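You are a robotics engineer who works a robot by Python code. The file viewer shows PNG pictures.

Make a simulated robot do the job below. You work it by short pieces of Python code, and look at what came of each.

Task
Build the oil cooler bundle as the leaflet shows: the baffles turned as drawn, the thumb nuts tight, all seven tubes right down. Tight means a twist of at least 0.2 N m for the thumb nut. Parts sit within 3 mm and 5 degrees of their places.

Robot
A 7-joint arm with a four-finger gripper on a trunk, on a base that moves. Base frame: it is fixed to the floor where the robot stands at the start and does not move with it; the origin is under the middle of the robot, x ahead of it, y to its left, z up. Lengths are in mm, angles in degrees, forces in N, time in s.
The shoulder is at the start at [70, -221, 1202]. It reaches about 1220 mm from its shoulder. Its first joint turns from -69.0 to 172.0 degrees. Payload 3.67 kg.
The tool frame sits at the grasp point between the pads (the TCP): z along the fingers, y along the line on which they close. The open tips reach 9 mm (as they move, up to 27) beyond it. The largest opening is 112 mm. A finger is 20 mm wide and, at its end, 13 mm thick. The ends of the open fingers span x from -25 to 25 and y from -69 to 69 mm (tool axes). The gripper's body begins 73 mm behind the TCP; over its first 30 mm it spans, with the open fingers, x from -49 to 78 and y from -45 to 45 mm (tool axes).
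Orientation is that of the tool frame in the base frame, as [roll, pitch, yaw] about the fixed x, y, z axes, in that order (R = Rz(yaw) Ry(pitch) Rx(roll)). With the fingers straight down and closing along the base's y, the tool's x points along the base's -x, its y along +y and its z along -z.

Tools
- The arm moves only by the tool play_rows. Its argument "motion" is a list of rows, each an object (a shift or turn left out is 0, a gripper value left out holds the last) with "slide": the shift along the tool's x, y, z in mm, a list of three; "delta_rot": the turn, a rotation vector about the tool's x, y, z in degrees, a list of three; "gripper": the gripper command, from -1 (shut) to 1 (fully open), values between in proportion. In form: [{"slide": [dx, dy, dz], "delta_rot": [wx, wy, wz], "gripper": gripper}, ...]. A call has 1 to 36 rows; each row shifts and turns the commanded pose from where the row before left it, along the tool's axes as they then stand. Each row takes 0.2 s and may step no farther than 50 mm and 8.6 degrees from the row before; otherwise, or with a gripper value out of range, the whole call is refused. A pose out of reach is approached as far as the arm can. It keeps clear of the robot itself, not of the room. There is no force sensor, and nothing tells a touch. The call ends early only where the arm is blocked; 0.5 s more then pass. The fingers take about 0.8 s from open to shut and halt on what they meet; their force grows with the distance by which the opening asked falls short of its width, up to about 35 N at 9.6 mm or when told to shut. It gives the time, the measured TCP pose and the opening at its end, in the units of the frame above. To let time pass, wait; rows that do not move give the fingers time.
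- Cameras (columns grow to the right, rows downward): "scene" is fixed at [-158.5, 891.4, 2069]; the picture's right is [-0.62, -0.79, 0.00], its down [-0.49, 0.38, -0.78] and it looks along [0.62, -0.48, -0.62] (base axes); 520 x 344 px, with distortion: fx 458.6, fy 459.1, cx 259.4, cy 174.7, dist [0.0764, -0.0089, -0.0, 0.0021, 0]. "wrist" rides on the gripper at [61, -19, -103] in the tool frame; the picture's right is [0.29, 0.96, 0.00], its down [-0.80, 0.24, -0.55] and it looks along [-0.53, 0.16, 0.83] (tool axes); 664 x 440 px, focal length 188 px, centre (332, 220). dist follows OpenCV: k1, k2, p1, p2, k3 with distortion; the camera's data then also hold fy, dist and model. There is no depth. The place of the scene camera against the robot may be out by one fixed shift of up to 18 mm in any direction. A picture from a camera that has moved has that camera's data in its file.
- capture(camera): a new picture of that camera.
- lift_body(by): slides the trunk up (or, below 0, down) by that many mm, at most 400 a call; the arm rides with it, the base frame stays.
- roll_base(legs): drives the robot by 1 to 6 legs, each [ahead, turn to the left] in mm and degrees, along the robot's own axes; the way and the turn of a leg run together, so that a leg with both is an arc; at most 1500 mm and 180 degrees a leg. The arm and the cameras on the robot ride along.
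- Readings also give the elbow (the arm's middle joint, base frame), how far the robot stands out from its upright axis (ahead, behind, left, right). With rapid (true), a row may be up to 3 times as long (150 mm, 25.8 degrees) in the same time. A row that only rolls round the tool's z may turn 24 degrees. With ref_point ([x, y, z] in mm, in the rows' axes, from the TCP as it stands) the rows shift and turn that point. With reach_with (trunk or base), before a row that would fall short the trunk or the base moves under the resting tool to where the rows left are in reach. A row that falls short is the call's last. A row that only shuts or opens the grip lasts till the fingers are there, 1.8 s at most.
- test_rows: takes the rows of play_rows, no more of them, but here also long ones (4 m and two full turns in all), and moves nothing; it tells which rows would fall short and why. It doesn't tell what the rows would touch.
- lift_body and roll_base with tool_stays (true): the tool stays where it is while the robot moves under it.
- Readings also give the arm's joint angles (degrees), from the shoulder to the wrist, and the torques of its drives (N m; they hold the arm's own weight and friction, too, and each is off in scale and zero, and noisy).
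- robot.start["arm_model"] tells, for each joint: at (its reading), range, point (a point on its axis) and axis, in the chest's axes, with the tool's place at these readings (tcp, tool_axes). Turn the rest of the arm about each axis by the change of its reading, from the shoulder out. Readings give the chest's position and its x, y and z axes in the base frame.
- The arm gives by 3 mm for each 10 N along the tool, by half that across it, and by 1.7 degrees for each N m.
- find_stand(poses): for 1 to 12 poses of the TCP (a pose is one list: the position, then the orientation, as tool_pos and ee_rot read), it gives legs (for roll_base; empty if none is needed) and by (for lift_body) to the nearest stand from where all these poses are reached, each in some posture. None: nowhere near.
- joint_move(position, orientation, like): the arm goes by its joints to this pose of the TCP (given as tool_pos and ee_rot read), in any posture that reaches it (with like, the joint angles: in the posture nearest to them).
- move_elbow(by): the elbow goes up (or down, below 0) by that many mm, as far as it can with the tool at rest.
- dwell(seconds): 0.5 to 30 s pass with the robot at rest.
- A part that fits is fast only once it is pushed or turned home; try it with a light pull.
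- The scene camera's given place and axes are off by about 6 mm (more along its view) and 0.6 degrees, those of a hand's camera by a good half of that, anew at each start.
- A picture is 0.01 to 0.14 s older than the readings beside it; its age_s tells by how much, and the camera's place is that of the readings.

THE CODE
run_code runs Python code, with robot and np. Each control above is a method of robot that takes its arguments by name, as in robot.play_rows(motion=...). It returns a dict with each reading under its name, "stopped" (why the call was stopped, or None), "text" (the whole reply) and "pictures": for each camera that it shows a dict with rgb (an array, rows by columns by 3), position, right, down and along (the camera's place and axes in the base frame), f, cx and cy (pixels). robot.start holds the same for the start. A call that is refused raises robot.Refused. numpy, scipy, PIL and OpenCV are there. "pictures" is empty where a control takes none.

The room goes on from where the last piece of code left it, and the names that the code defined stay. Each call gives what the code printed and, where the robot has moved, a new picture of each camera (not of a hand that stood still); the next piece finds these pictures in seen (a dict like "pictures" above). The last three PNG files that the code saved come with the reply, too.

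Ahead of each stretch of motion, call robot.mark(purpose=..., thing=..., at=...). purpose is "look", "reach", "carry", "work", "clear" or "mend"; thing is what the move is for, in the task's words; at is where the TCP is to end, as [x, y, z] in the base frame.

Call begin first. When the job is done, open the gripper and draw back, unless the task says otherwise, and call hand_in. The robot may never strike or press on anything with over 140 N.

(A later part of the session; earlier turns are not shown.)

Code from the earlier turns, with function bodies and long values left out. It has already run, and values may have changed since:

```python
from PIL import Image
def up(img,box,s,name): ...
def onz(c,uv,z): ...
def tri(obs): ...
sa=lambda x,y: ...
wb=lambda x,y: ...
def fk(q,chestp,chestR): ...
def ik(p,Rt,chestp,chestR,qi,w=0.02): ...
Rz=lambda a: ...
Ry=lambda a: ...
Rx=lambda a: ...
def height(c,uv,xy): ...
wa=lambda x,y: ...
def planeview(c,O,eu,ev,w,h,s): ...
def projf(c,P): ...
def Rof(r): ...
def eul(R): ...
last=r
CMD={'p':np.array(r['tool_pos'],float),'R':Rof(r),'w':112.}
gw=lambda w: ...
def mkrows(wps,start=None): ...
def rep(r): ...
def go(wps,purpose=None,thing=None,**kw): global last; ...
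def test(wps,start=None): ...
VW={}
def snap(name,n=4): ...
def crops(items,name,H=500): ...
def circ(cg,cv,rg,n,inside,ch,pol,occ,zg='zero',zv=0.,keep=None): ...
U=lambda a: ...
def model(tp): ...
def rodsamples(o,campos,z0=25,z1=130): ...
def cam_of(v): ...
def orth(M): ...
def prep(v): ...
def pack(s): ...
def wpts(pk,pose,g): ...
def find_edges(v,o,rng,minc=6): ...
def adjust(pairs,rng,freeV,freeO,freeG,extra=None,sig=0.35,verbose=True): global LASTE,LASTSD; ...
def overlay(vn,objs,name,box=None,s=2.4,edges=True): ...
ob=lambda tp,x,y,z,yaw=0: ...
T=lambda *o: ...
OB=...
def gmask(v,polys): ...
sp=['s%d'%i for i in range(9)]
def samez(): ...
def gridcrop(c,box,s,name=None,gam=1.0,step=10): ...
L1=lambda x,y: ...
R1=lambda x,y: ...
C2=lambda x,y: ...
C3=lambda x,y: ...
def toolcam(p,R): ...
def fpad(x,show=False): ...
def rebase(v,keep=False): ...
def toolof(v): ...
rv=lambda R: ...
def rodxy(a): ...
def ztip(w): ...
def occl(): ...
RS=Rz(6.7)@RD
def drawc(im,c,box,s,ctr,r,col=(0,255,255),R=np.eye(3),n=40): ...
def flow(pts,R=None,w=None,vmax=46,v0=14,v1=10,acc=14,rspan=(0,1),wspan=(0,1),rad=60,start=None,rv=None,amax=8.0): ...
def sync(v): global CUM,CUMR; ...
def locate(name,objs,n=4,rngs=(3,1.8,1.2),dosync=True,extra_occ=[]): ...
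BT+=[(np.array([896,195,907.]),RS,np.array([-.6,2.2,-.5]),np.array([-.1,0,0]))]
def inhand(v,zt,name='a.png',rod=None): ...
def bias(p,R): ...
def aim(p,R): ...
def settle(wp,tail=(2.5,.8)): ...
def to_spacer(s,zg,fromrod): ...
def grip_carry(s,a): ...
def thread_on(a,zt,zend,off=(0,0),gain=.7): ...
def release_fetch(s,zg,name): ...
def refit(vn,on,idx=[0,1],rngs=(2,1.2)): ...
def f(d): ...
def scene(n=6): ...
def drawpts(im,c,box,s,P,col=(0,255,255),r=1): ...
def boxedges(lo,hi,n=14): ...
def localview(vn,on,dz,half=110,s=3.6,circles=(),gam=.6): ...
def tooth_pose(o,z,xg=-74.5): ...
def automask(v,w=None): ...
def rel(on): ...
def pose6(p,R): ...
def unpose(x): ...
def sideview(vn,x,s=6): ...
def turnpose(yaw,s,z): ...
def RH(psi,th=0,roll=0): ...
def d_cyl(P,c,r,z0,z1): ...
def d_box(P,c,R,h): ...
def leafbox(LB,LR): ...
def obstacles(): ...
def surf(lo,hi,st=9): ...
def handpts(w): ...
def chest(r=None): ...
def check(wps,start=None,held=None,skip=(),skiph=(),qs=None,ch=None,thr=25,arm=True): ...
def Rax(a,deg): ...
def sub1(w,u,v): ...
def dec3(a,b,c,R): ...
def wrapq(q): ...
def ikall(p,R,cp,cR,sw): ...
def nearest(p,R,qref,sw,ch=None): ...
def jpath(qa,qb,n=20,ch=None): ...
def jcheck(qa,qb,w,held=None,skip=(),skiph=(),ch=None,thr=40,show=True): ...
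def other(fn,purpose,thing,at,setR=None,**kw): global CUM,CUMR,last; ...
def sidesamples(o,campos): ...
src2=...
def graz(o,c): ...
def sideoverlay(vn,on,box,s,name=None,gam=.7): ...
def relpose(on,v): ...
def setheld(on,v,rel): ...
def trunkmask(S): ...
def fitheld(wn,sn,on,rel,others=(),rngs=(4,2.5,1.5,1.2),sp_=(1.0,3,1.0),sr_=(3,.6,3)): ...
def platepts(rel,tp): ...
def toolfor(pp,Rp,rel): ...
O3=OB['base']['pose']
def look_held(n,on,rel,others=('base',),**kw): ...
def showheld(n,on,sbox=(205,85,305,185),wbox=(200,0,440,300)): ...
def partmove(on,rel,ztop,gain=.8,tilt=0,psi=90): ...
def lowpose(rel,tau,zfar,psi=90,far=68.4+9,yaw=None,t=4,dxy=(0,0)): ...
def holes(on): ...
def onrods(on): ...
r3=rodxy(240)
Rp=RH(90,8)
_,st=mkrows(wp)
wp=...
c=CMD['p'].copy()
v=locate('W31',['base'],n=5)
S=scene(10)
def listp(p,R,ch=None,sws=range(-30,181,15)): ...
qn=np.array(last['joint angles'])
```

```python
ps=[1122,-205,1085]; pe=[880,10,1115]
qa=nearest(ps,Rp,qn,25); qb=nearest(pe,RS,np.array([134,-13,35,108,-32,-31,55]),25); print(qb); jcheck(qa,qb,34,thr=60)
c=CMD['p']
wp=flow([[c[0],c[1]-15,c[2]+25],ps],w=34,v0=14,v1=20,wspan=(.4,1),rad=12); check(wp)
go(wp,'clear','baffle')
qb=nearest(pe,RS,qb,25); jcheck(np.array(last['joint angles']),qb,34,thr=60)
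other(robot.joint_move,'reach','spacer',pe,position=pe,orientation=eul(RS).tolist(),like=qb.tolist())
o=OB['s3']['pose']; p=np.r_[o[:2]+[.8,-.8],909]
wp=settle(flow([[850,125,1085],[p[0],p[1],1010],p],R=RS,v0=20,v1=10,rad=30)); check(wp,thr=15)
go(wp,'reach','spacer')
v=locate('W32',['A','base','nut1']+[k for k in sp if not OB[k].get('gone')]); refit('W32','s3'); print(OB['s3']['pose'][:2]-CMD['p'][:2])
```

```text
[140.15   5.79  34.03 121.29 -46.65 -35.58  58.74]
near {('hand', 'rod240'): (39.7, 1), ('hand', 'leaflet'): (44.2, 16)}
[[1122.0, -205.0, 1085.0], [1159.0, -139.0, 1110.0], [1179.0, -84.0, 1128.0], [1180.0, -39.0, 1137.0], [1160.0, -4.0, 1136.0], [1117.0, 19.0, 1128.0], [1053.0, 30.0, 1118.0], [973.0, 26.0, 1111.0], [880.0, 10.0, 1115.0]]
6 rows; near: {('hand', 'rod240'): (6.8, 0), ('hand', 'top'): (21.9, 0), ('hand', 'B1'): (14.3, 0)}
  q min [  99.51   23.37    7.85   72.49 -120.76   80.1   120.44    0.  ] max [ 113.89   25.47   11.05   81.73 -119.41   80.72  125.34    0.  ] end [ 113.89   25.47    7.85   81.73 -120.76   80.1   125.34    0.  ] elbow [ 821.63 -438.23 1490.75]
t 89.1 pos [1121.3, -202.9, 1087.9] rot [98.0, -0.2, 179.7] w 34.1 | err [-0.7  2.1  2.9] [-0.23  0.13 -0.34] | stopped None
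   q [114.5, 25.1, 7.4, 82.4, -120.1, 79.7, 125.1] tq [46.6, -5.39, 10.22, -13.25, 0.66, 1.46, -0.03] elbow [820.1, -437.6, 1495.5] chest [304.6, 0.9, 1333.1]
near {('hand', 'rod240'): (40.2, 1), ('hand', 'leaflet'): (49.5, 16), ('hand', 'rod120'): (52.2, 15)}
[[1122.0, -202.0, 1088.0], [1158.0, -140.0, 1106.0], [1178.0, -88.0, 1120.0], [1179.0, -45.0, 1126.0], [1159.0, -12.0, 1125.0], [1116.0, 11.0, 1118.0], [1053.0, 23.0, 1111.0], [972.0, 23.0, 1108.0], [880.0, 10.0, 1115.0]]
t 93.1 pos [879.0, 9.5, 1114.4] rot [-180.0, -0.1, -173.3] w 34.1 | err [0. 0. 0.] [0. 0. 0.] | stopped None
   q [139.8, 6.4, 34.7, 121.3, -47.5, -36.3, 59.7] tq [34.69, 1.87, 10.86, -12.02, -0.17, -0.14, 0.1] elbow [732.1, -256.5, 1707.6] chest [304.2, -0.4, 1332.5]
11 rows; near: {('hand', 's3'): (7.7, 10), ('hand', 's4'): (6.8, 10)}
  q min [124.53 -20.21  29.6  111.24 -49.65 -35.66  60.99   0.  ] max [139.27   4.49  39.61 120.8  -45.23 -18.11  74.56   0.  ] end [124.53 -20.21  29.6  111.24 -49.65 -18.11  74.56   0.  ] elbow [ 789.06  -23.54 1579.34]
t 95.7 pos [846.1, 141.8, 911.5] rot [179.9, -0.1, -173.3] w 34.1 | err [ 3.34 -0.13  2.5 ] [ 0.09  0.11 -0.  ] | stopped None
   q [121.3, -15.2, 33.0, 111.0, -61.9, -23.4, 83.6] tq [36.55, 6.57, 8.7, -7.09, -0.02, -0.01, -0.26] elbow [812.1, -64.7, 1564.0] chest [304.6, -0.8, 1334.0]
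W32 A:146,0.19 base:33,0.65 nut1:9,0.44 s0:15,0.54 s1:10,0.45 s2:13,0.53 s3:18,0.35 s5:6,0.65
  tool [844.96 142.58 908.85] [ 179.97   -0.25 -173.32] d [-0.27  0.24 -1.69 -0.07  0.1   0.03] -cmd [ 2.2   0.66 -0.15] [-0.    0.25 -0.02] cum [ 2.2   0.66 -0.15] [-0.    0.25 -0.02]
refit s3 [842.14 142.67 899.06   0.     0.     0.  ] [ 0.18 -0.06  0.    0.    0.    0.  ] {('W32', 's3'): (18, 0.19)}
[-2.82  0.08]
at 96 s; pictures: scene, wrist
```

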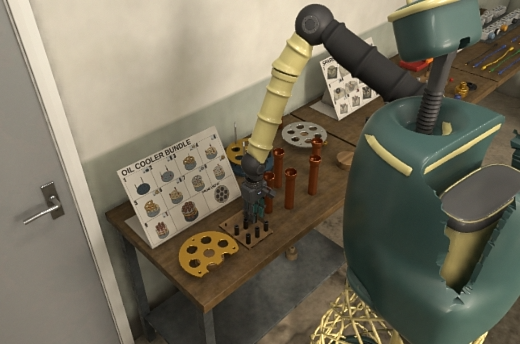

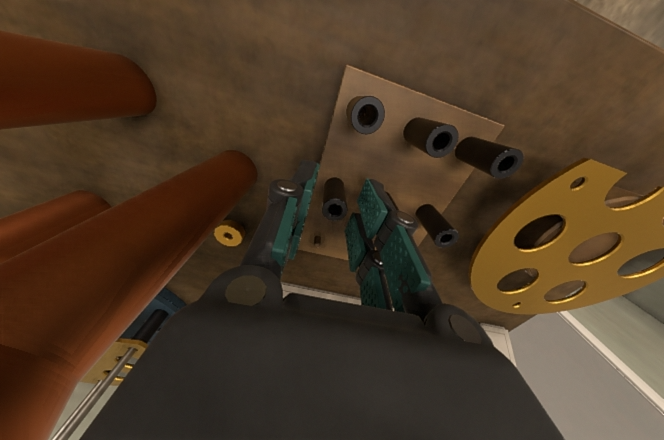

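```python
src3=src2.replace("else model(o['type'])","else ([] if o.get('onlyrods') else model(o['type']))"); exec(src3)
OB['rodsh']=dict(type='base',pose=OB['base']['pose'],onlyrods=True,rodz=(55,130))
def grip_carry(s,a):
    o=OB[s]['pose']; c=CMD['p'].copy(); e=np.r_[o[:2]-c[:2],0]; zt=c[2]-o[2]
    e=e*.75 if np.linalg.norm(e)>.6 else e*0
    go([dict(p=c+e,w=24),dict(w=17),dict(w=4,n=2),dict(n=1)],'reach','spacer')
    assert 12.5<last['width']<16.5
    OB[s]['gone']=True; rr=rodxy(a); zh=1020+zt+40+8
    p,R=aim([rr[0],rr[1],zh],RS); c=CMD['p']
    pts=[[c[0],c[1],990],[c[0]+25,c[1]-5,1075],[1030,35,1106]]
    d=p-np.array(pts[-1]); d[2]=0; d/=np.linalg.norm(d)
    pts+=[[p[0]-d[0]*4,p[1]-d[1]*4,1106],p]
    wp=settle(flow(pts,R=R,v0=8,v1=9,rad=28))
    check(wp,held=np.array([[9*np.cos(t),9*np.sin(t),zt+z] for t in np.arange(0,6.28,.5) for z in(20,40)]),thr=14,arm=False)
    go(wp,'carry','spacer')
    return zt
BT=[b for b in BT if np.linalg.norm(b[0]-[0,0,0])<0]
zt=grip_carry('s3',120)
v=locate('W33',['B1','rodsh','top','nut1'],n=5)
print(rodxy(120),zt)
inhand(v,zt,'b.png',rodxy(120)); overlay('W33',['B1','top'],'a.png');
```

```text
t 97.1 pos [842.5, 142.9, 910.1] rot [179.9, -0.2, -173.3] w 14.5 | err [-0.34  0.25  1.25] [ 0.08 -0.04  0.02] | stopped None
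   q [120.9, -14.5, 33.7, 111.2, -63.7, -24.2, 85.2] tq [37.76, 6.95, 8.99, -6.34, 0.13, 0.05, -0.15] elbow [817.0, -69.7, 1567.7] chest [304.6, -0.7, 1333.8]
16 rows; near: {('held', 'bench'): (11.7, 0), ('held', 'rod120'): (8.8, 15)}
t 100.6 pos [1103.5, -1.4, 1079.8] rot [179.9, 0.0, -173.3] w 14.5 | err [-1.72  0.36  2.16] [ 0.1  -0.24  0.02] | stopped None
   q [119.8, 11.9, 41.2, 89.7, -53.0, -54.3, 45.8] tq [47.23, 1.88, 16.59, -12.75, -0.1, 0.11, -0.13] elbow [835.4, -303.7, 1562.6] chest [304.9, -0.2, 1332.6]
W33 B1:148,0.14 rodsh:63,0.47 top:119,0.12 nut1:13,0.11
  tool [1103.68   -1.99 1078.98] [ 179.96   -0.12 -173.34] d [ 0.62 -0.    0.12 -0.07  0.11 -0.04] -cmd [-1.54 -0.23  1.34] [ 0.03 -0.14 -0.02] cum [0.66 0.43 1.19] [ 0.02  0.12 -0.04]
[1103.02   -2.42] 9.785780011438874
at 101 s; pictures: scene, wrist, b.png, a.png
```

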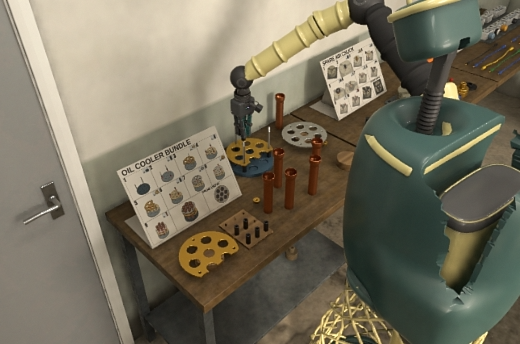

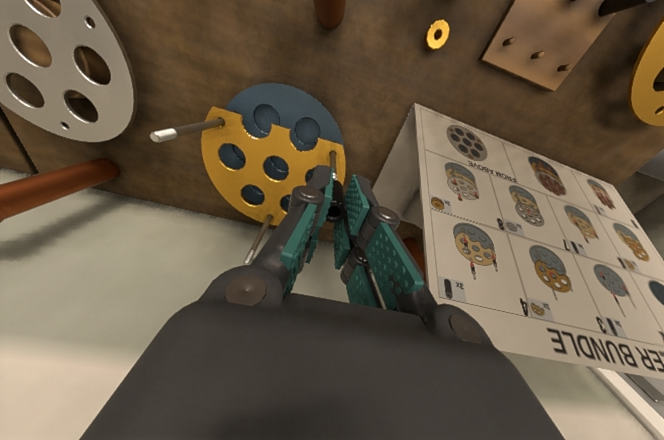

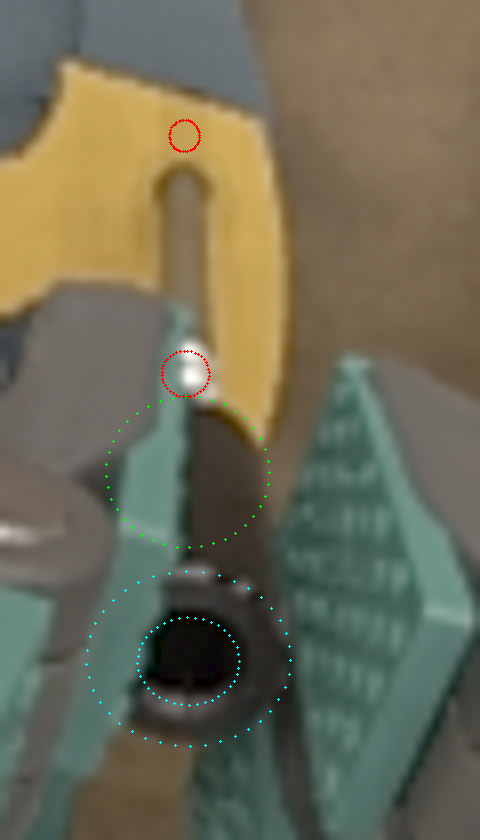

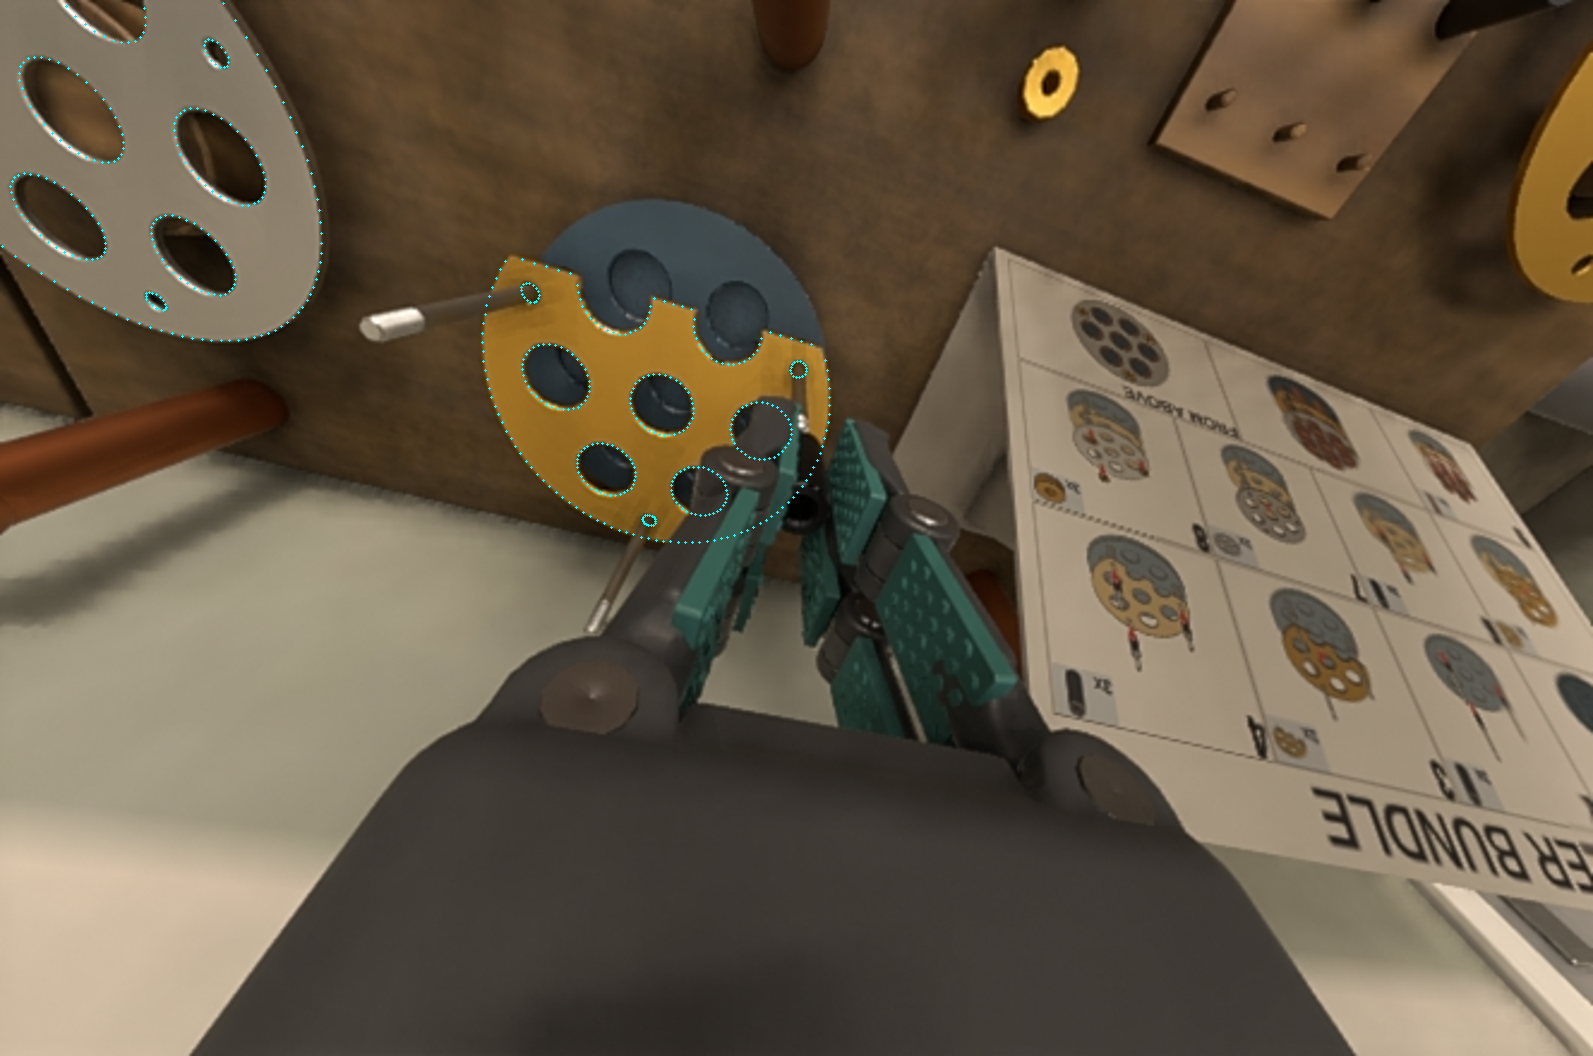

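```python
def to_spacer(s,zg,fromrod):
    o=OB[s]['pose']; p,R=aim([o[0],o[1],zg],RS); c=CMD['p']
    pts=[[c[0],c[1],1080],[1030,35,1088],[p[0]+20,p[1]-5,1070],[p[0],p[1],990],p]
    wp=settle(flow(pts,R=R,v0=14,v1=10,rad=24)); check(wp,thr=12,arm=False); return wp
def place_and_fetch(a,zt,zseat,nxt,n,off=(.5,0),objs=['B1','rodsh','top']):
    thread_on(a,zt,zseat+zt+42.3,off=off)
    v=locate('W%da'%n,objs,n=3); im1=inhand(v,zt,None,rodxy(a))
    assert 12.5<last['width']<16.5 and abs(CMD['p'][2]-(zseat+zt+42.3))<3
    if nxt:
        v=release_fetch(nxt,909,'W%db'%n); refit('W%db'%n,nxt); print(OB[nxt]['pose'][:2]-CMD['p'][:2])
    Image.fromarray(im1).save('b.png')
place_and_fetch(120,zt,911.4,'s4',34)
```

```text
t 103.7 pos [1102.6, -3.1, 963.7] rot [179.9, 0.0, -173.3] w 14.5 | err [-0.27 -0.81  0.21] [ 0.1   0.01 -0.  ] | stopped None
   q [111.8, 9.5, 37.9, 87.5, -57.2, -47.2, 47.9] tq [49.46, -0.12, 15.72, -11.32, 0.1, 0.13, -0.32] elbow [864.3, -283.4, 1497.6] chest [304.8, -0.4, 1333.1]
W34a B1:109,0.18 rodsh:13,0.08
  tool [1102.96   -2.85  963.96] [ 179.97   -0.1  -173.2 ] d [ 0.53 -0.3   0.12 -0.05  0.09  0.12] -cmd [ 0.09 -0.56  0.47] [0.02 0.1  0.1 ] cum [ 0.75 -0.13  1.67] [0.04 0.22 0.06]
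t 104.7 pos [1102.3, -2.8, 965.8] rot [179.9, 0.0, -173.3] w 34.4 | err [-0.66  0.05  1.84] [ 0.08 -0.09 -0.1 ] | stopped None
   q [111.9, 9.5, 37.9, 87.5, -57.2, -47.2, 47.9] tq [49.05, 0.66, 15.4, -11.35, 0.01, -0.07, -0.28] elbow [863.3, -281.3, 1498.4] chest [304.8, -0.3, 1333.1]
18 rows; near: {('hand', 's4'): (8.3, 17), ('hand', 's5'): (6.8, 14)}
t 108.9 pos [836.3, 188.0, 908.6] rot [179.9, 0.0, -173.3] w 34.4 | err [-0.64  1.33 -2.05] [ 0.06 -0.21 -0.06] | stopped None
   q [117.0, -13.4, 39.6, 107.8, -68.8, -31.5, 89.9] tq [38.2, 5.74, 11.37, -6.33, -0.01, 0.19, -0.12] elbow [836.1, -78.5, 1535.1] chest [304.7, -0.1, 1332.2]
W34b A:172,0.20 base:105,0.18 nut1:13,0.12 s0:17,0.25 s1:7,0.29 s2:12,0.60 s4:18,0.33
  tool [836.49 188.35 909.13] [ 179.91   -0.1  -173.32] d [ 0.19 -0.32  0.01  0.01  0.07 -0.  ] -cmd [-0.45  1.68 -1.52] [ 0.03 -0.11 -0.09] cum [0.3  1.55 0.14] [ 0.08  0.11 -0.02]
off [-0.29 -1.54]
refit s4 [836.44 187.19 899.07   0.     0.     0.  ] [0.24 0.39 0.   0.   0.   0.  ] {('W34b', 's4'): (19, 0.2)}
[-0.05 -1.15]
at 109 s; pictures: scene, wrist, b.png
```

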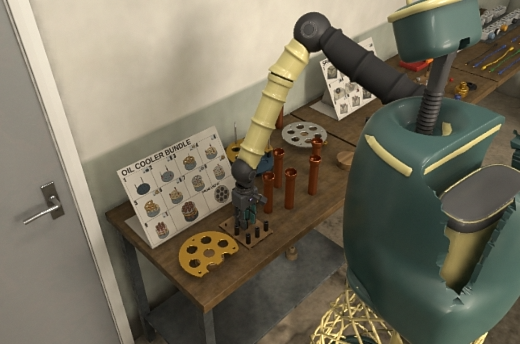

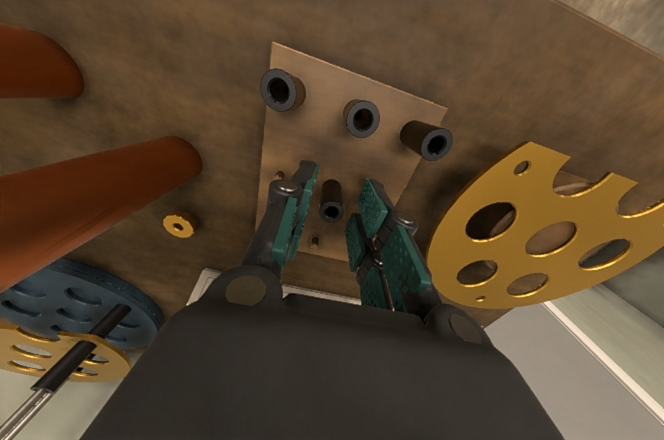

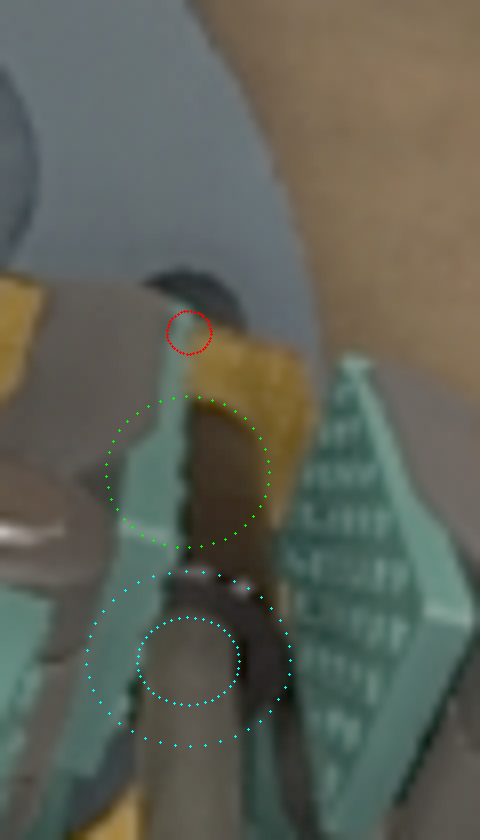

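```python
zt=grip_carry('s4',0)
v=locate('W35',['B1','rodsh','top'],n=5)
print(rodxy(0),zt)
inhand(v,zt,'b.png',rodxy(0));
```

```text
t 110.2 pos [837.1, 187.1, 910.9] rot [179.9, 0.0, -173.3] w 14.7 | err [ 0.65 -0.38  1.77] [ 0.02 -0.09  0.02] | stopped None
   q [117.1, -13.3, 39.6, 108.0, -68.7, -31.4, 89.8] tq [38.93, 6.36, 12.1, -7.65, 0.08, 0.18, -0.28] elbow [832.6, -76.6, 1534.4] chest [304.7, -0.1, 1332.2]
19 rows; near: {('held', 'bench'): (12.0, 0), ('held', 'rod0'): (8.6, 18)}
t 114.4 pos [1242.2, -59.5, 1079.4] rot [-180.0, 0.1, -173.3] w 14.7 | err [ 1.18 -1.4   2.04] [-0.05 -0.11  0.03] | stopped None
   q [108.9, 12.9, 47.2, 65.4, -54.5, -66.0, 31.1] tq [53.85, 1.09, 17.64, -13.47, 0.08, 0.13, -0.15] elbow [871.6, -309.5, 1475.5] chest [304.3, 0.1, 1333.2]
W35 B1:201,0.12 rodsh:29,0.53 top:29,0.13
  tool [1241.71  -59.22 1079.07] [ 180.      0.1  -173.28] d [ 0.03 -0.23 -0.25  0.01 -0.01  0.04] -cmd [ 0.69 -1.12  1.7 ] [-0.04 -0.11  0.05] cum [0.99 0.43 1.85] [ 0.03 -0.    0.03]
[1241.14  -59.53] 10.067813105968753
at 114 s; pictures: scene, wrist, b.png
```

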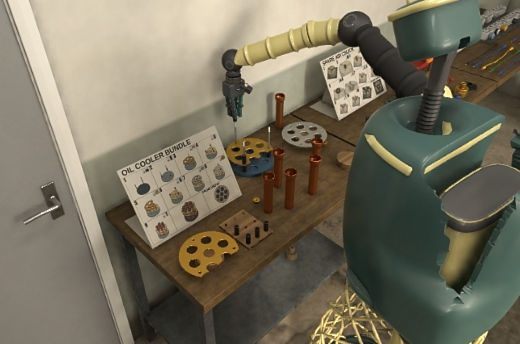

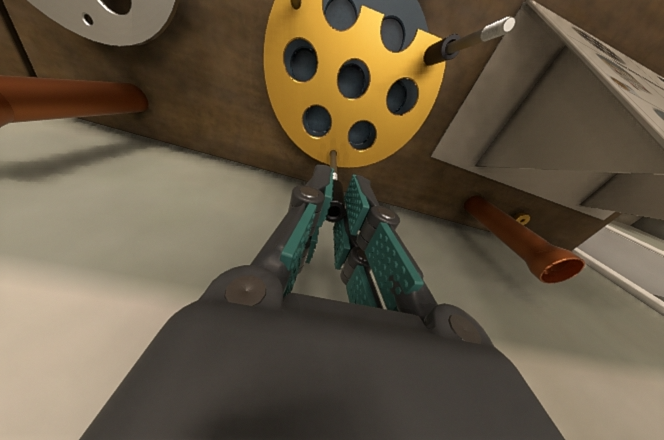

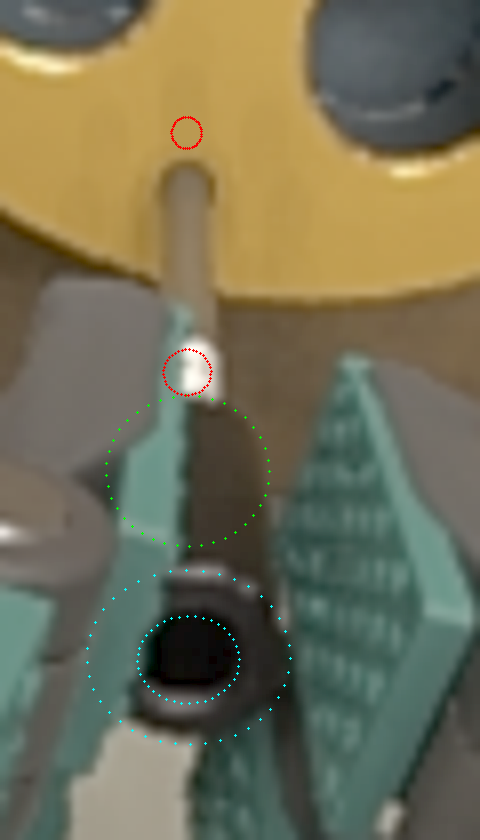

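```python
place_and_fetch(0,zt+1,911.4,'s5',36,off=(.3,0))
```

```text
t 117.4 pos [1240.5, -58.3, 965.8] rot [-180.0, 0.1, -173.3] w 14.7 | err [-0.6   1.14  1.03] [ 0.01 -0.1  -0.  ] | stopped None
   q [101.6, 11.1, 45.0, 62.7, -56.3, -59.8, 31.1] tq [54.41, -0.66, 16.14, -13.41, 0.04, 0.12, -0.17] elbow [884.8, -295.1, 1411.6] chest [304.6, -0.3, 1330.5]
W36a B1:127,0.12 rodsh:5,0.34
  tool [1241.34  -58.66  965.3 ] [-179.9     0.06 -173.22] d [ 0.51 -0.11 -0.55 -0.09 -0.01  0.11] -cmd [0.23 0.78 0.53] [-0.09 -0.07  0.08] cum [1.23 1.21 2.38] [-0.06 -0.07  0.11]
t 118.4 pos [1241.0, -58.8, 965.3] rot [-180.0, 0.1, -173.3] w 34.2 | err [-0.34 -0.14 -0.  ] [ 0.1  -0.03 -0.08] | stopped None
   q [101.5, 11.1, 45.0, 62.6, -56.3, -59.9, 31.0] tq [53.73, 0.19, 15.89, -11.99, 0.16, -0.02, -0.11] elbow [882.1, -295.5, 1409.3] chest [304.5, -0.3, 1330.5]
21 rows; near: {('hand', 's5'): (8.3, 17), ('hand', 'A'): (11.6, 18)}
t 122.9 pos [831.7, 232.9, 912.7] rot [-180.0, 0.1, -173.3] w 34.2 | err [-0.35  1.38  1.43] [ 0.13  0.05 -0.13] | stopped None
   q [114.3, -14.6, 43.8, 104.1, -69.6, -36.4, 91.4] tq [37.79, 5.31, 13.71, -5.94, -0.02, 0.11, 0.0] elbow [836.3, -63.4, 1510.5] chest [304.5, -0.1, 1330.4]
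W36b A:170,0.18 base:69,0.20 nut1:13,0.11 s0:18,0.38 s1:17,0.37 s2:8,0.75 s5:16,0.23
  tool [831.02 233.42 911.38] [-179.98   -0.06 -173.26] d [ 0.09  0.11 -0.91 -0.02  0.12  0.04] -cmd [-1.04  1.9   0.11] [ 0.09  0.21 -0.08] cum [0.19 3.11 2.49] [0.03 0.14 0.03]
off [ 0.03 -1.96]
refit s5 [831.16 231.8  899.07   0.     0.     0.  ] [0.11 0.34 0.   0.   0.   0.  ] {('W36b', 's5'): (18, 0.26)}
[ 0.15 -1.62]
at 123 s; pictures: scene, wrist, b.png
```

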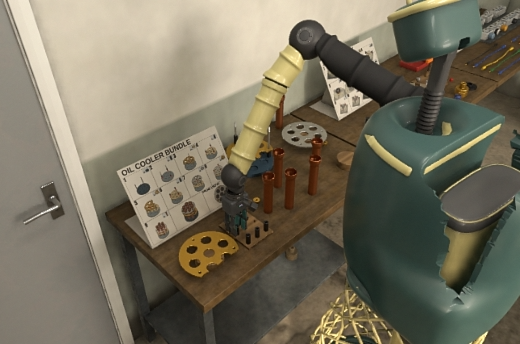

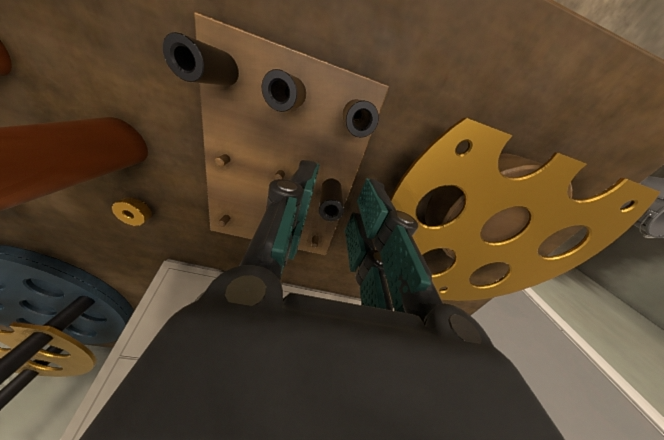

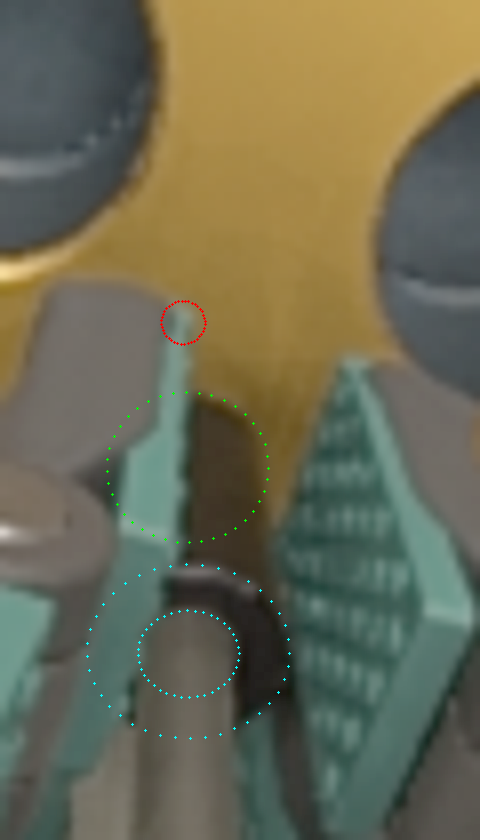

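```python
zt=grip_carry('s5',240)
v=locate('W37',['B1','rodsh','top'],n=5)
print(rodxy(240),zt)
inhand(v,zt,'b.png',rodxy(240));
```

```text
t 124.2 pos [831.8, 231.7, 911.3] rot [-180.0, 0.0, -173.3] w 14.4 | err [ 0.67 -0.51 -0.08] [ 0.02 -0.06 -0.04] | stopped None
   q [114.3, -14.5, 43.7, 104.2, -69.6, -36.3, 91.4] tq [38.23, 6.39, 13.9, -7.12, -0.04, 0.01, -0.18] elbow [839.4, -64.3, 1511.9] chest [304.4, 0.0, 1330.4]
20 rows; near: {('held', 'bench'): (11.8, 0), ('held', 'rod240'): (9.7, 19)}
t 128.7 pos [1122.3, -148.7, 1084.2] rot [-180.0, 0.0, -173.3] w 14.4 | err [ 0.16 -0.86  2.71] [-0.03 -0.09 -0.  ] | stopped None
   q [117.8, 27.1, 43.7, 91.3, -62.2, -59.8, 39.8] tq [47.0, -3.7, 19.59, -11.16, 0.06, -0.09, -0.25] elbow [808.4, -432.8, 1530.2] chest [305.5, -0.5, 1332.6]
W37 B1:81,0.13 rodsh:37,0.45 top:200,0.17
  tool [1123.25 -149.98 1082.06] [-179.98   -0.03 -173.32] d [ 0.94 -0.89 -1.1  -0.02  0.03 -0.  ] -cmd [ 1.11 -2.14  0.57] [-0.05 -0.06 -0.02] cum [1.3  0.97 3.06] [-0.01  0.07  0.01]
[1122.62 -150.6 ] 12.31335456161662
at 129 s; pictures: scene, wrist, b.png
```

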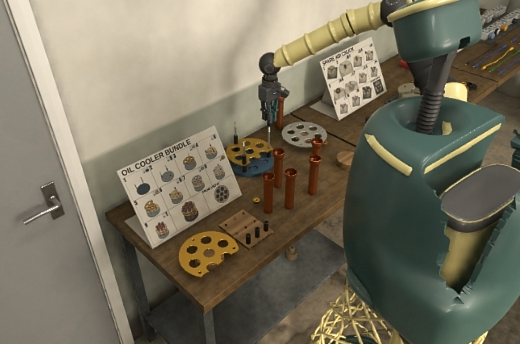

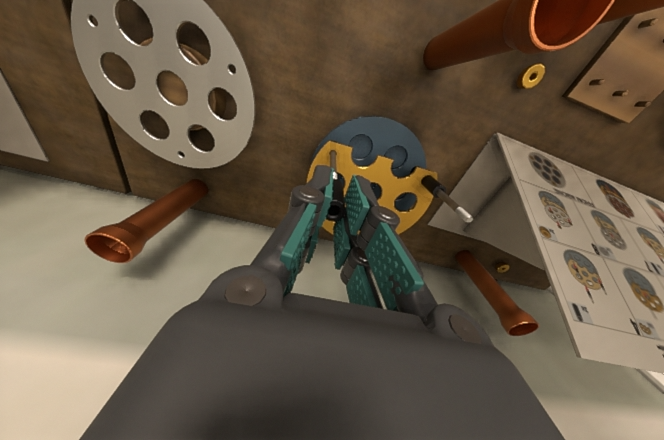

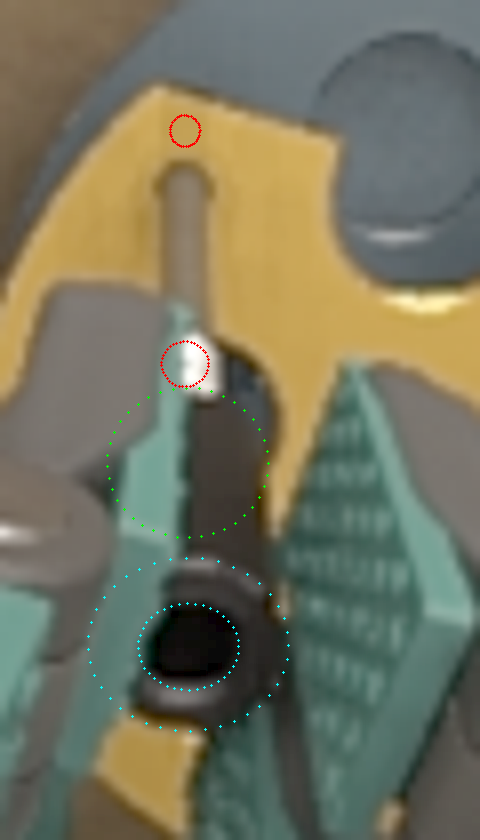

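```python
place_and_fetch(240,zt,911.4,None,38,off=(.5,0)); STACK=951.4
psiP=68.; dA=38.5; oA=OB['A']['pose']; psiA=psiP-(O3[5]+120-oA[5])
pA=np.r_[oA[:2]-77*U(psiA)[:2]+dA*U(psiA+90)[:2],886.5]; RAg=RH(psiA,2)
pP=np.r_[O3[:2]-77*U(psiP)[:2]+dA*U(psiP+90)[:2],953.5]; RPg=RH(psiP,-1.4); print(pA,psiA,pP)
def best(p,R,ch,clear=None):
    out={}
    for sw in range(-30,150,10):
        for q,m,e in ikall(np.array(p,float),R,*ch,sw):
            k=q[5]>0
            if q[1]>100: continue
            if clear:
                W=np.array(p)+R@[0,0,-221.5]; t=np.linspace(.1,1,14); P=W+t[:,None]*(e-W); O=obstacles()
                if min((O[n](P)-(40+25*t)).min() for n in clear)<15: continue
            if m>out.get(k,(0,))[0]: out[k]=(round(m),sw,q.round(0).tolist())
    return out
for xy,h,z in [((304,0),50,1332),((304,0),70,1332),((304,0),90,1332),((304,0),70,1392),((304,150),60,1332),((304,250),45,1332),((280,300),30,1332)]:
    ch=(np.array([*xy,z],float),Rz(h)); print(xy,h,z); print('  pick',best(pA,RAg,ch)); print('  pre ',best(pA-60*U(psiA),RAg,ch)); print('  put ',best(pP,RPg,ch,['tE','tC','tD']))
```

```text
t 131.6 pos [1122.4, -149.6, 968.1] rot [-179.9, 0.1, -173.3] w 14.4 | err [-0.06  0.81  2.09] [-0.09 -0.11 -0.  ] | stopped None
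   q [110.2, 24.9, 40.9, 89.4, -66.4, -52.3, 41.8] tq [45.17, -3.23, 18.75, -4.98, 0.53, -0.08, -0.3] elbow [835.1, -417.9, 1472.5] chest [305.2, -0.3, 1330.6]
W38a B1:54,0.11 rodsh:5,0.47 top:132,0.14
  tool [1122.85 -149.91  967.22] [-179.95   -0.04 -173.33] d [ 0.37 -0.53 -0.12 -0.03  0.12 -0.06] -cmd [0.4 0.5 1.2] [-0.06  0.03 -0.03] cum [1.7  1.47 4.26] [-0.07  0.11 -0.02]
[777.94 458.02 886.5 ] -52.58329057566628 [1091.05 -127.82  953.5 ]
(304, 0) 50 1332
  pick {np.False_: (2, 20, [92.0, -19.0, 18.0, 72.0, -63.0, -113.0, -99.0]), np.True_: (2, 20, [92.0, -19.0, 18.0, 72.0, 117.0, 113.0, 81.0])}
  pre  {}
  put  {np.False_: (24, 0, [138.0, 70.0, -46.0, 105.0, 85.0, -91.0, -90.0]), np.True_: (24, 0, [138.0, 70.0, -46.0, 105.0, -95.0, 91.0, 90.0])}
(304, 0) 70 1332
  pick {np.False_: (14, 10, [96.0, -4.0, 9.0, 85.0, -54.0, -101.0, -94.0]), np.True_: (14, 10, [96.0, -4.0, 9.0, 85.0, 126.0, 101.0, 86.0])}
  pre  {np.False_: (10, 10, [95.0, -8.0, 9.0, 78.0, -51.0, -105.0, -97.0]), np.True_: (10, 10, [95.0, -8.0, 9.0, 78.0, 129.0, 105.0, 83.0])}
  put  {np.False_: (29, 140, [-32.0, 6.0, -99.0, 102.0, -59.0, -71.0, 10.0]), np.True_: (4, 100, [-60.0, 16.0, -121.0, 102.0, 160.0, 50.0, 162.0])}
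(304, 0) 90 1332
  pick {np.False_: (28, -10, [98.0, 5.0, -9.0, 96.0, -43.0, -84.0, -97.0]), np.True_: (27, -10, [98.0, 5.0, -9.0, 96.0, 137.0, 84.0, 83.0])}
  pre  {np.False_: (24, -10, [97.0, 1.0, -8.0, 90.0, -38.0, -88.0, -101.0]), np.True_: (22, -10, [97.0, 1.0, -8.0, 90.0, 142.0, 88.0, 79.0])}
  put  {np.False_: (20, 130, [-41.0, -3.0, -84.0, 94.0, -49.0, -72.0, 4.0]), np.True_: (4, 100, [-62.0, -1.0, -106.0, 94.0, 159.0, 59.0, 164.0])}
(304, 0) 70 1392
  pick {np.False_: (14, 10, [90.0, -4.0, 8.0, 78.0, -54.0, -101.0, -94.0]), np.True_: (14, 10, [90.0, -4.0, 8.0, 78.0, 126.0, 101.0, 86.0])}
  pre  {np.False_: (10, 10, [88.0, -9.0, 8.0, 71.0, -51.0, -105.0, -98.0]), np.True_: (10, 10, [88.0, -9.0, 8.0, 71.0, 129.0, 105.0, 82.0])}
  put  {np.False_: (29, 130, [-37.0, 7.0, -107.0, 96.0, -51.0, -66.0, -1.0]), np.True_: (8, -20, [1.0, 96.0, 73.0, 96.0, -90.0, 107.0, 90.0])}
(304, 150) 60 1332
  pick {np.False_: (15, 20, [97.0, -3.0, 16.0, 100.0, -61.0, -100.0, -80.0]), np.True_: (15, 20, [97.0, -3.0, 16.0, 100.0, 119.0, 100.0, 100.0])}
  pre  {np.False_: (13, 20, [96.0, -8.0, 17.0, 95.0, -57.0, -102.0, -83.0]), np.True_: (13, 20, [96.0, -8.0, 17.0, 95.0, 123.0, 102.0, 97.0])}
  put  {np.False_: (27, 130, [-39.0, 16.0, -105.0, 92.0, -48.0, -75.0, 4.0]), np.True_: (5, 100, [-59.0, 24.0, -120.0, 92.0, 159.0, 63.0, 164.0])}
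(304, 250) 45 1332
  pick {np.False_: (9, 20, [97.0, -14.0, 17.0, 104.0, -64.0, -99.0, -77.0]), np.True_: (9, 20, [97.0, -14.0, 17.0, 104.0, 116.0, 99.0, 103.0])}
  pre  {np.False_: (8, 30, [94.0, -13.0, 24.0, 100.0, -65.0, -107.0, -76.0]), np.True_: (8, 30, [94.0, -13.0, 24.0, 100.0, 115.0, 107.0, 104.0])}
  put  {np.False_: (26, 120, [-40.0, 31.0, -120.0, 85.0, -39.0, -75.0, -3.0]), np.True_: (11, -10, [144.0, 77.0, -62.0, 85.0, -104.0, 104.0, 103.0])}
(280, 300) 30 1332
  pick {np.False_: (7, 30, [95.0, -16.0, 24.0, 102.0, -76.0, -108.0, -78.0]), np.True_: (7, 30, [95.0, -16.0, 24.0, 102.0, 104.0, 108.0, 102.0])}
  pre  {np.False_: (1, 30, [95.0, -22.0, 25.0, 98.0, -71.0, -109.0, -79.0]), np.True_: (1, 30, [95.0, -22.0, 25.0, 98.0, 109.0, 109.0, 101.0])}
  put  {np.False_: (42, 50, [102.0, 98.0, 31.0, 77.0, 33.0, -73.0, -50.0]), np.True_: (29, 20, [135.0, 80.0, -26.0, 77.0, -122.0, 86.0, 116.0])}
at 132 s; pictures: scene, wrist, b.png
```

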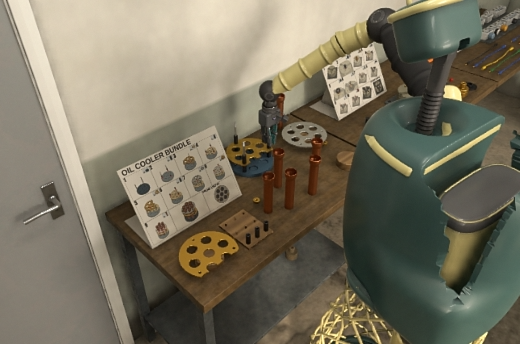

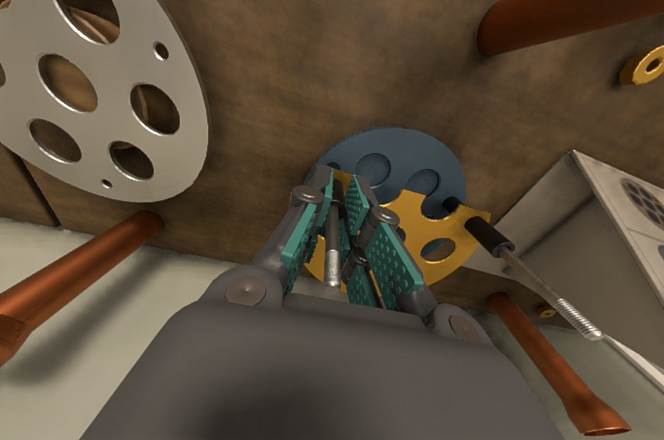

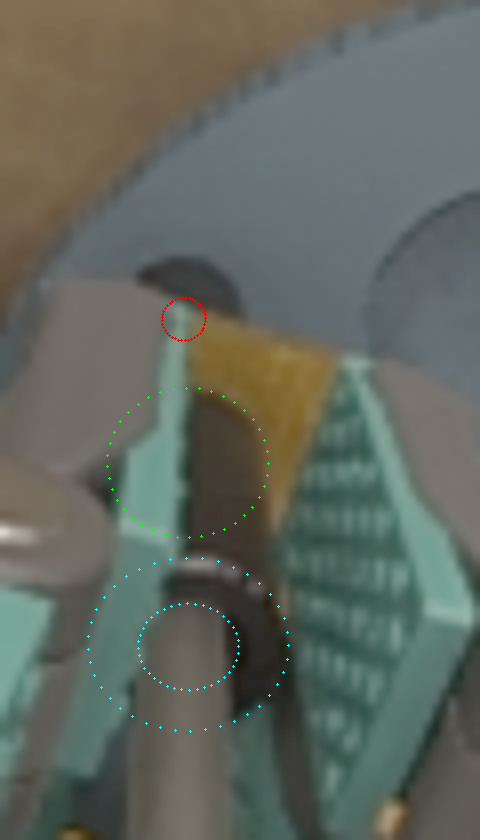

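```python
c0,c1,c2,c3=[cam_of(VW[k]) for k in('W0','W1','W2','W3')]
print('bin top',tri([(c0,wb(1560,300)),(c2,wa(1555,492))]), 'bin foot',onz(c0,wb(1460,245),0),onz(c2,wa(1452,430),0))
print('left edge',[onz(c2,wa(*uv),850) for uv in[(1581,249),(1500,322),(1300,513),(1230,582)]])
RAg=RH(psiA,2.5,180); RPg=RH(psiP,-1.4,180)
cp,cR=chest(); B0=np.r_[cp[:2],0]
def about(p,R,ang): return B0+Rz(ang)@(np.array(p)-B0),Rz(ang)@R
ph=pA-62*U(psiA); ph[2]=1090
pj,Rj=about(ph,RAg,-85); print(pj); listp(pj,Rj,sws=(-10,0,10,20))
print('low'); listp(pA-62*U(psiA),RAg,ch=(cp,Rz(85)@cR),sws=(-10,0,10,20)); listp(pA,RAg,ch=(cp,Rz(85)@cR),sws=(-10,0,10,20))
for h in(0,10,20): print(h,best(pP,RPg,(cp,Rz(h)@cR),['tE','tC','tD']),best([772,225,910],RS,(cp,Rz(h)@cR)),best([1150,-457,886],RH(76,9),(cp,Rz(h)@cR),['tE']))
qn=np.array(last['joint angles']); qa=nearest([1122,-150,1100],RS,qn,40); qb=nearest(pj,Rj,np.array([110,5,0,100,-45,-90,83]),5); print(qa,qb); jcheck(qa,qb,30,thr=60)
```

```text
bin top (array([ 642.37, 2019.82,  171.93]), [1.6, 1.6]) bin foot [ 603.7  1869.03    0.  ] [ 599.46 1854.57    0.  ]
left edge [array([651.84, 482.7 , 850.  ]), array([699.27, 485.03, 850.  ]), array([866.76, 503.65, 850.  ]), array([951.71, 515.32, 850.  ])]
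[ 848.75 -389.48 1090.  ]
 sw -10 [119.  -6.  -7. 103. -40. -93.  73.] margin 17 elbow [ 847. -171. 1547.]
 sw -10 [ 119.   -6.   -7.  103.  140.   93. -107.] margin 17 elbow [ 847. -171. 1547.]
 sw 0 [119.   2.  -1. 103. -45. -99.  79.] margin 16 elbow [ 847. -236. 1552.]
 sw 0 [ 119.    2.   -1.  103.  135.   99. -101.] margin 16 elbow [ 847. -236. 1552.]
 sw 10 [ 119.    9.    6.  103.  -49. -105.   85.] margin 10 elbow [ 844. -300. 1547.]
 sw 10 [119.   9.   6. 103. 131. 105. -95.] margin 10 elbow [ 844. -300. 1547.]
 sw 20 [ 118.   17.   13.  103.  -54. -111.   90.] margin 4 elbow [ 836. -361. 1531.]
 sw 20 [118.  17.  13. 103. 126. 111. -90.] margin 4 elbow [ 836. -361. 1531.]
low
 sw -10 [ 97.  -5.  -8.  88. -38. -90.  78.] margin 18 elbow [ 537.  571. 1359.]
 sw -10 [  97.   -5.   -8.   88.  142.   90. -102.] margin 18 elbow [ 537.  571. 1359.]
 sw 0 [ 98.   2.  -0.  88. -44. -94.  83.] margin 21 elbow [ 592.  567. 1363.]
 sw 0 [ 98.   2.  -0.  88. 136.  94. -97.] margin 21 elbow [ 592.  567. 1363.]
 sw 10 [  97.    9.    7.   88.  -51. -100.   88.] margin 15 elbow [ 647.  558. 1359.]
 sw 10 [ 97.   9.   7.  88. 129. 100. -92.] margin 15 elbow [ 647.  558. 1359.]
 sw 20 [  96.   15.   15.   88.  -57. -106.   93.] margin 9 elbow [ 700.  544. 1347.]
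 sw 20 [ 96.  15.  15.  88. 123. 106. -87.] margin 9 elbow [ 700.  544. 1347.]
 sw -10 [ 98.  -1.  -8.  94. -42. -85.  81.] margin 22 elbow [ 571.  569. 1368.]
 sw -10 [ 98.  -1.  -8.  94. 138.  85. -99.] margin 22 elbow [ 571.  569. 1368.]
 sw 0 [ 99.   6.  -1.  94. -48. -91.  87.] margin 24 elbow [ 630.  561. 1372.]
 sw 0 [ 99.   6.  -1.  94. 132.  91. -93.] margin 24 elbow [ 630.  561. 1372.]
 sw 10 [ 98.  13.   6.  94. -55. -96.  91.] margin 19 elbow [ 687.  547. 1368.]
 sw 10 [ 98.  13.   6.  94. 125.  96. -89.] margin 19 elbow [ 687.  547. 1368.]
 sw 20 [  97.   20.   14.   94.  -60. -103.   96.] margin 12 elbow [ 742.  527. 1355.]
 sw 20 [ 97.  20.  14.  94. 120. 103. -84.] margin 12 elbow [ 742.  527. 1355.]
0 {np.False_: (52, 40, [96.0, 37.0, 30.0, 92.0, 74.0, -60.0, 102.0]), np.True_: (52, 40, [96.0, 37.0, 30.0, 92.0, -106.0, 60.0, -78.0])} {np.False_: (29, 90, [79.0, 6.0, 76.0, 111.0, -106.0, -80.0, 101.0]), np.True_: (29, 90, [79.0, 6.0, 76.0, 111.0, 74.0, 80.0, -79.0])} {np.False_: (38, 80, [57.0, 51.0, 97.0, 48.0, -6.0, -77.0, -26.0]), np.True_: (28, 20, [85.0, 40.0, 21.0, 48.0, -128.0, 87.0, 131.0])}
10 {np.False_: (47, 80, [52.0, 65.0, 95.0, 97.0, 29.0, -35.0, 125.0]), np.True_: (47, 50, [92.0, 56.0, 39.0, 97.0, -115.0, 52.0, -78.0])} {np.False_: (28, 90, [78.0, 16.0, 77.0, 116.0, -107.0, -81.0, 106.0]), np.True_: (28, 90, [78.0, 16.0, 77.0, 116.0, 73.0, 81.0, -74.0])} {np.False_: (40, 70, [52.0, 65.0, 96.0, 55.0, 3.0, -75.0, -31.0]), np.True_: (29, 20, [87.0, 53.0, 20.0, 55.0, -129.0, 86.0, 128.0])}
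20 {np.False_: (43, 70, [48.0, 76.0, 94.0, 101.0, 42.0, -39.0, 114.0]), np.True_: (43, 50, [95.0, 70.0, 35.0, 101.0, -117.0, 52.0, -79.0])} {np.False_: (23, 100, [68.0, 28.0, 88.0, 121.0, -113.0, -89.0, 107.0]), np.True_: (23, 100, [68.0, 28.0, 88.0, 121.0, 67.0, 89.0, -73.0])} {np.False_: (39, 60, [38.0, 76.0, 103.0, 58.0, 11.0, -76.0, -37.0]), np.True_: (29, 20, [89.0, 66.0, 18.0, 58.0, -131.0, 86.0, 126.0])}
[124.12  22.    34.58  91.65 -51.97 -54.75  34.59] [ 119.14    5.44    2.36  103.48  -47.15 -101.67   81.92]
near {('hand', 'rod240'): (21.6, 3), ('hand', 'tE'): (5.0, 14), ('neck', 'tE'): (48.1, 23), ('ball', 'tE'): (57.7, 24)}
[[1122.0, -150.0, 1100.0], [1082.0, -183.0, 1066.0], [1041.0, -217.0, 1042.0], [1002.0, -252.0, 1029.0], [964.0, -287.0, 1026.0], [930.0, -318.0, 1032.0], [899.0, -347.0, 1045.0], [872.0, -371.0, 1065.0], [849.0, -390.0, 1090.0]]
at 132 s; pictures: none, as the robot has not moved
```

```python
c=CMD['p']; pj[2]=1095
wp=flow([[c[0],c[1],1100],[1000,-270,1110],pj],R=Rj,w=24,rspan=(.28,1),v0=14,v1=12,rad=35)
st=dict(CMD,w=34); wp=flow([[c[0],c[1],1100],[1000,-270,1110],pj],R=Rj,w=24,rspan=(.28,1),wspan=(.4,1),v0=14,v1=12,rad=35,start=st)
check(wp,start=st,thr=30); test(wp)
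```

```text
18 rows; near: {('hand', 'rod240'): (8.0, 0)}
  q min [ 111.07    9.84    6.2    89.61  -65.79 -105.41   39.84    0.  ] max [126.72  27.92  43.43 103.76 -49.77 -53.31  85.     0.  ] end [ 119.34    9.84    6.2   103.76  -49.77 -105.41   85.      0.  ] elbow [ 841.09 -304.88 1549.95]
18 every row is in reach
at 132 s; pictures: scene, wrist
```

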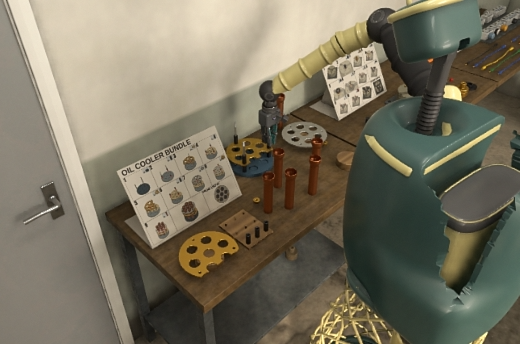

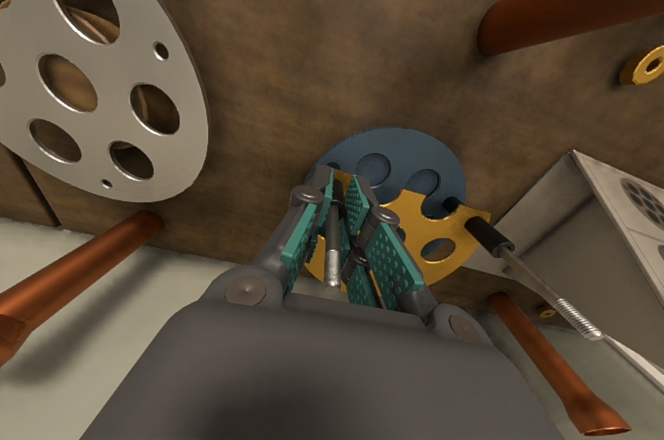

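```python
go([dict(w=20),dict(w=34)],'clear','spacer')
go(wp,'reach','baffle')
def sweep(ang,held=None,thr=80):
    O=obstacles(); best_={}; p,R=np.array(last['tool_pos']),Rof(last); e=np.array(last['elbow']); W=p+R@[0,0,-221.5]; t=np.linspace(.1,1,14); b0=np.r_[last['robot x, y, heading'][:2],0]
    parts=[('hand',handpts(last['width'])@R.T+p,0),('ball',W[None],44),('forearm',W+t[:,None]*(e-W),40+25*t)]
    if held is not None: parts.append(('held',held@R.T+p,0))
    for a in np.linspace(0,ang,40):
        for pn,P,rad in parts:
            Q=(P-b0)@Rz(a).T+b0
            for on,fn in O.items():
                d=float((fn(Q)-rad).min())
                if d<thr and d<best_.get((pn,on),(1e9,))[0]: best_[(pn,on)]=(round(d),round(a))
    print(best_); return b0+Rz(ang)@(p-b0)
print(last['stands out'],sweep(85))
```

```text
t 132.7 pos [1121.9, -147.8, 967.2] rot [-179.9, 0.2, -173.3] w 34.3 | err [-0.95  2.11 -0.02] [-0.02 -0.24  0.03] | stopped None
   q [110.2, 24.8, 40.9, 89.4, -66.4, -52.2, 41.8] tq [47.18, -2.21, 18.26, -9.03, -0.07, -0.05, -0.41] elbow [838.4, -417.6, 1471.0] chest [304.7, 0.2, 1330.6]
t 137.2 pos [846.9, -388.9, 1093.4] rot [-92.8, 0.0, 132.6] w 23.9 | err [-1.85  0.58 -1.6 ] [ 0.2  -0.22  0.18] | stopped None
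   q [119.5, 4.0, 1.3, 103.8, -46.2, -100.5, 80.9] tq [43.28, -2.57, 1.13, -7.08, -0.13, -1.65, -0.36] elbow [844.5, -254.6, 1557.5] chest [304.4, 0.7, 1333.3]
{('hand', 'tE'): (31, 9), ('ball', 'tE'): (59, 0), ('ball', 'rod240'): (75, 9), ('ball', 'tD'): (58, 13), ('hand', 'tD'): (31, 24), ('ball', 'rod120'): (55, 17), ('hand', 'tC'): (72, 22), ('ball', 'leaflet'): (37, 26), ('hand', 'rod120'): (71, 26), ('forearm', 'leaflet'): (74, 26), ('hand', 'leaflet'): (65, 33), ('hand', 'tA'): (66, 44)}
[775.0, 280.0, 300.0, 428.0] [ 740.6   507.91 1093.4 ]
at 137 s; pictures: scene, wrist
```

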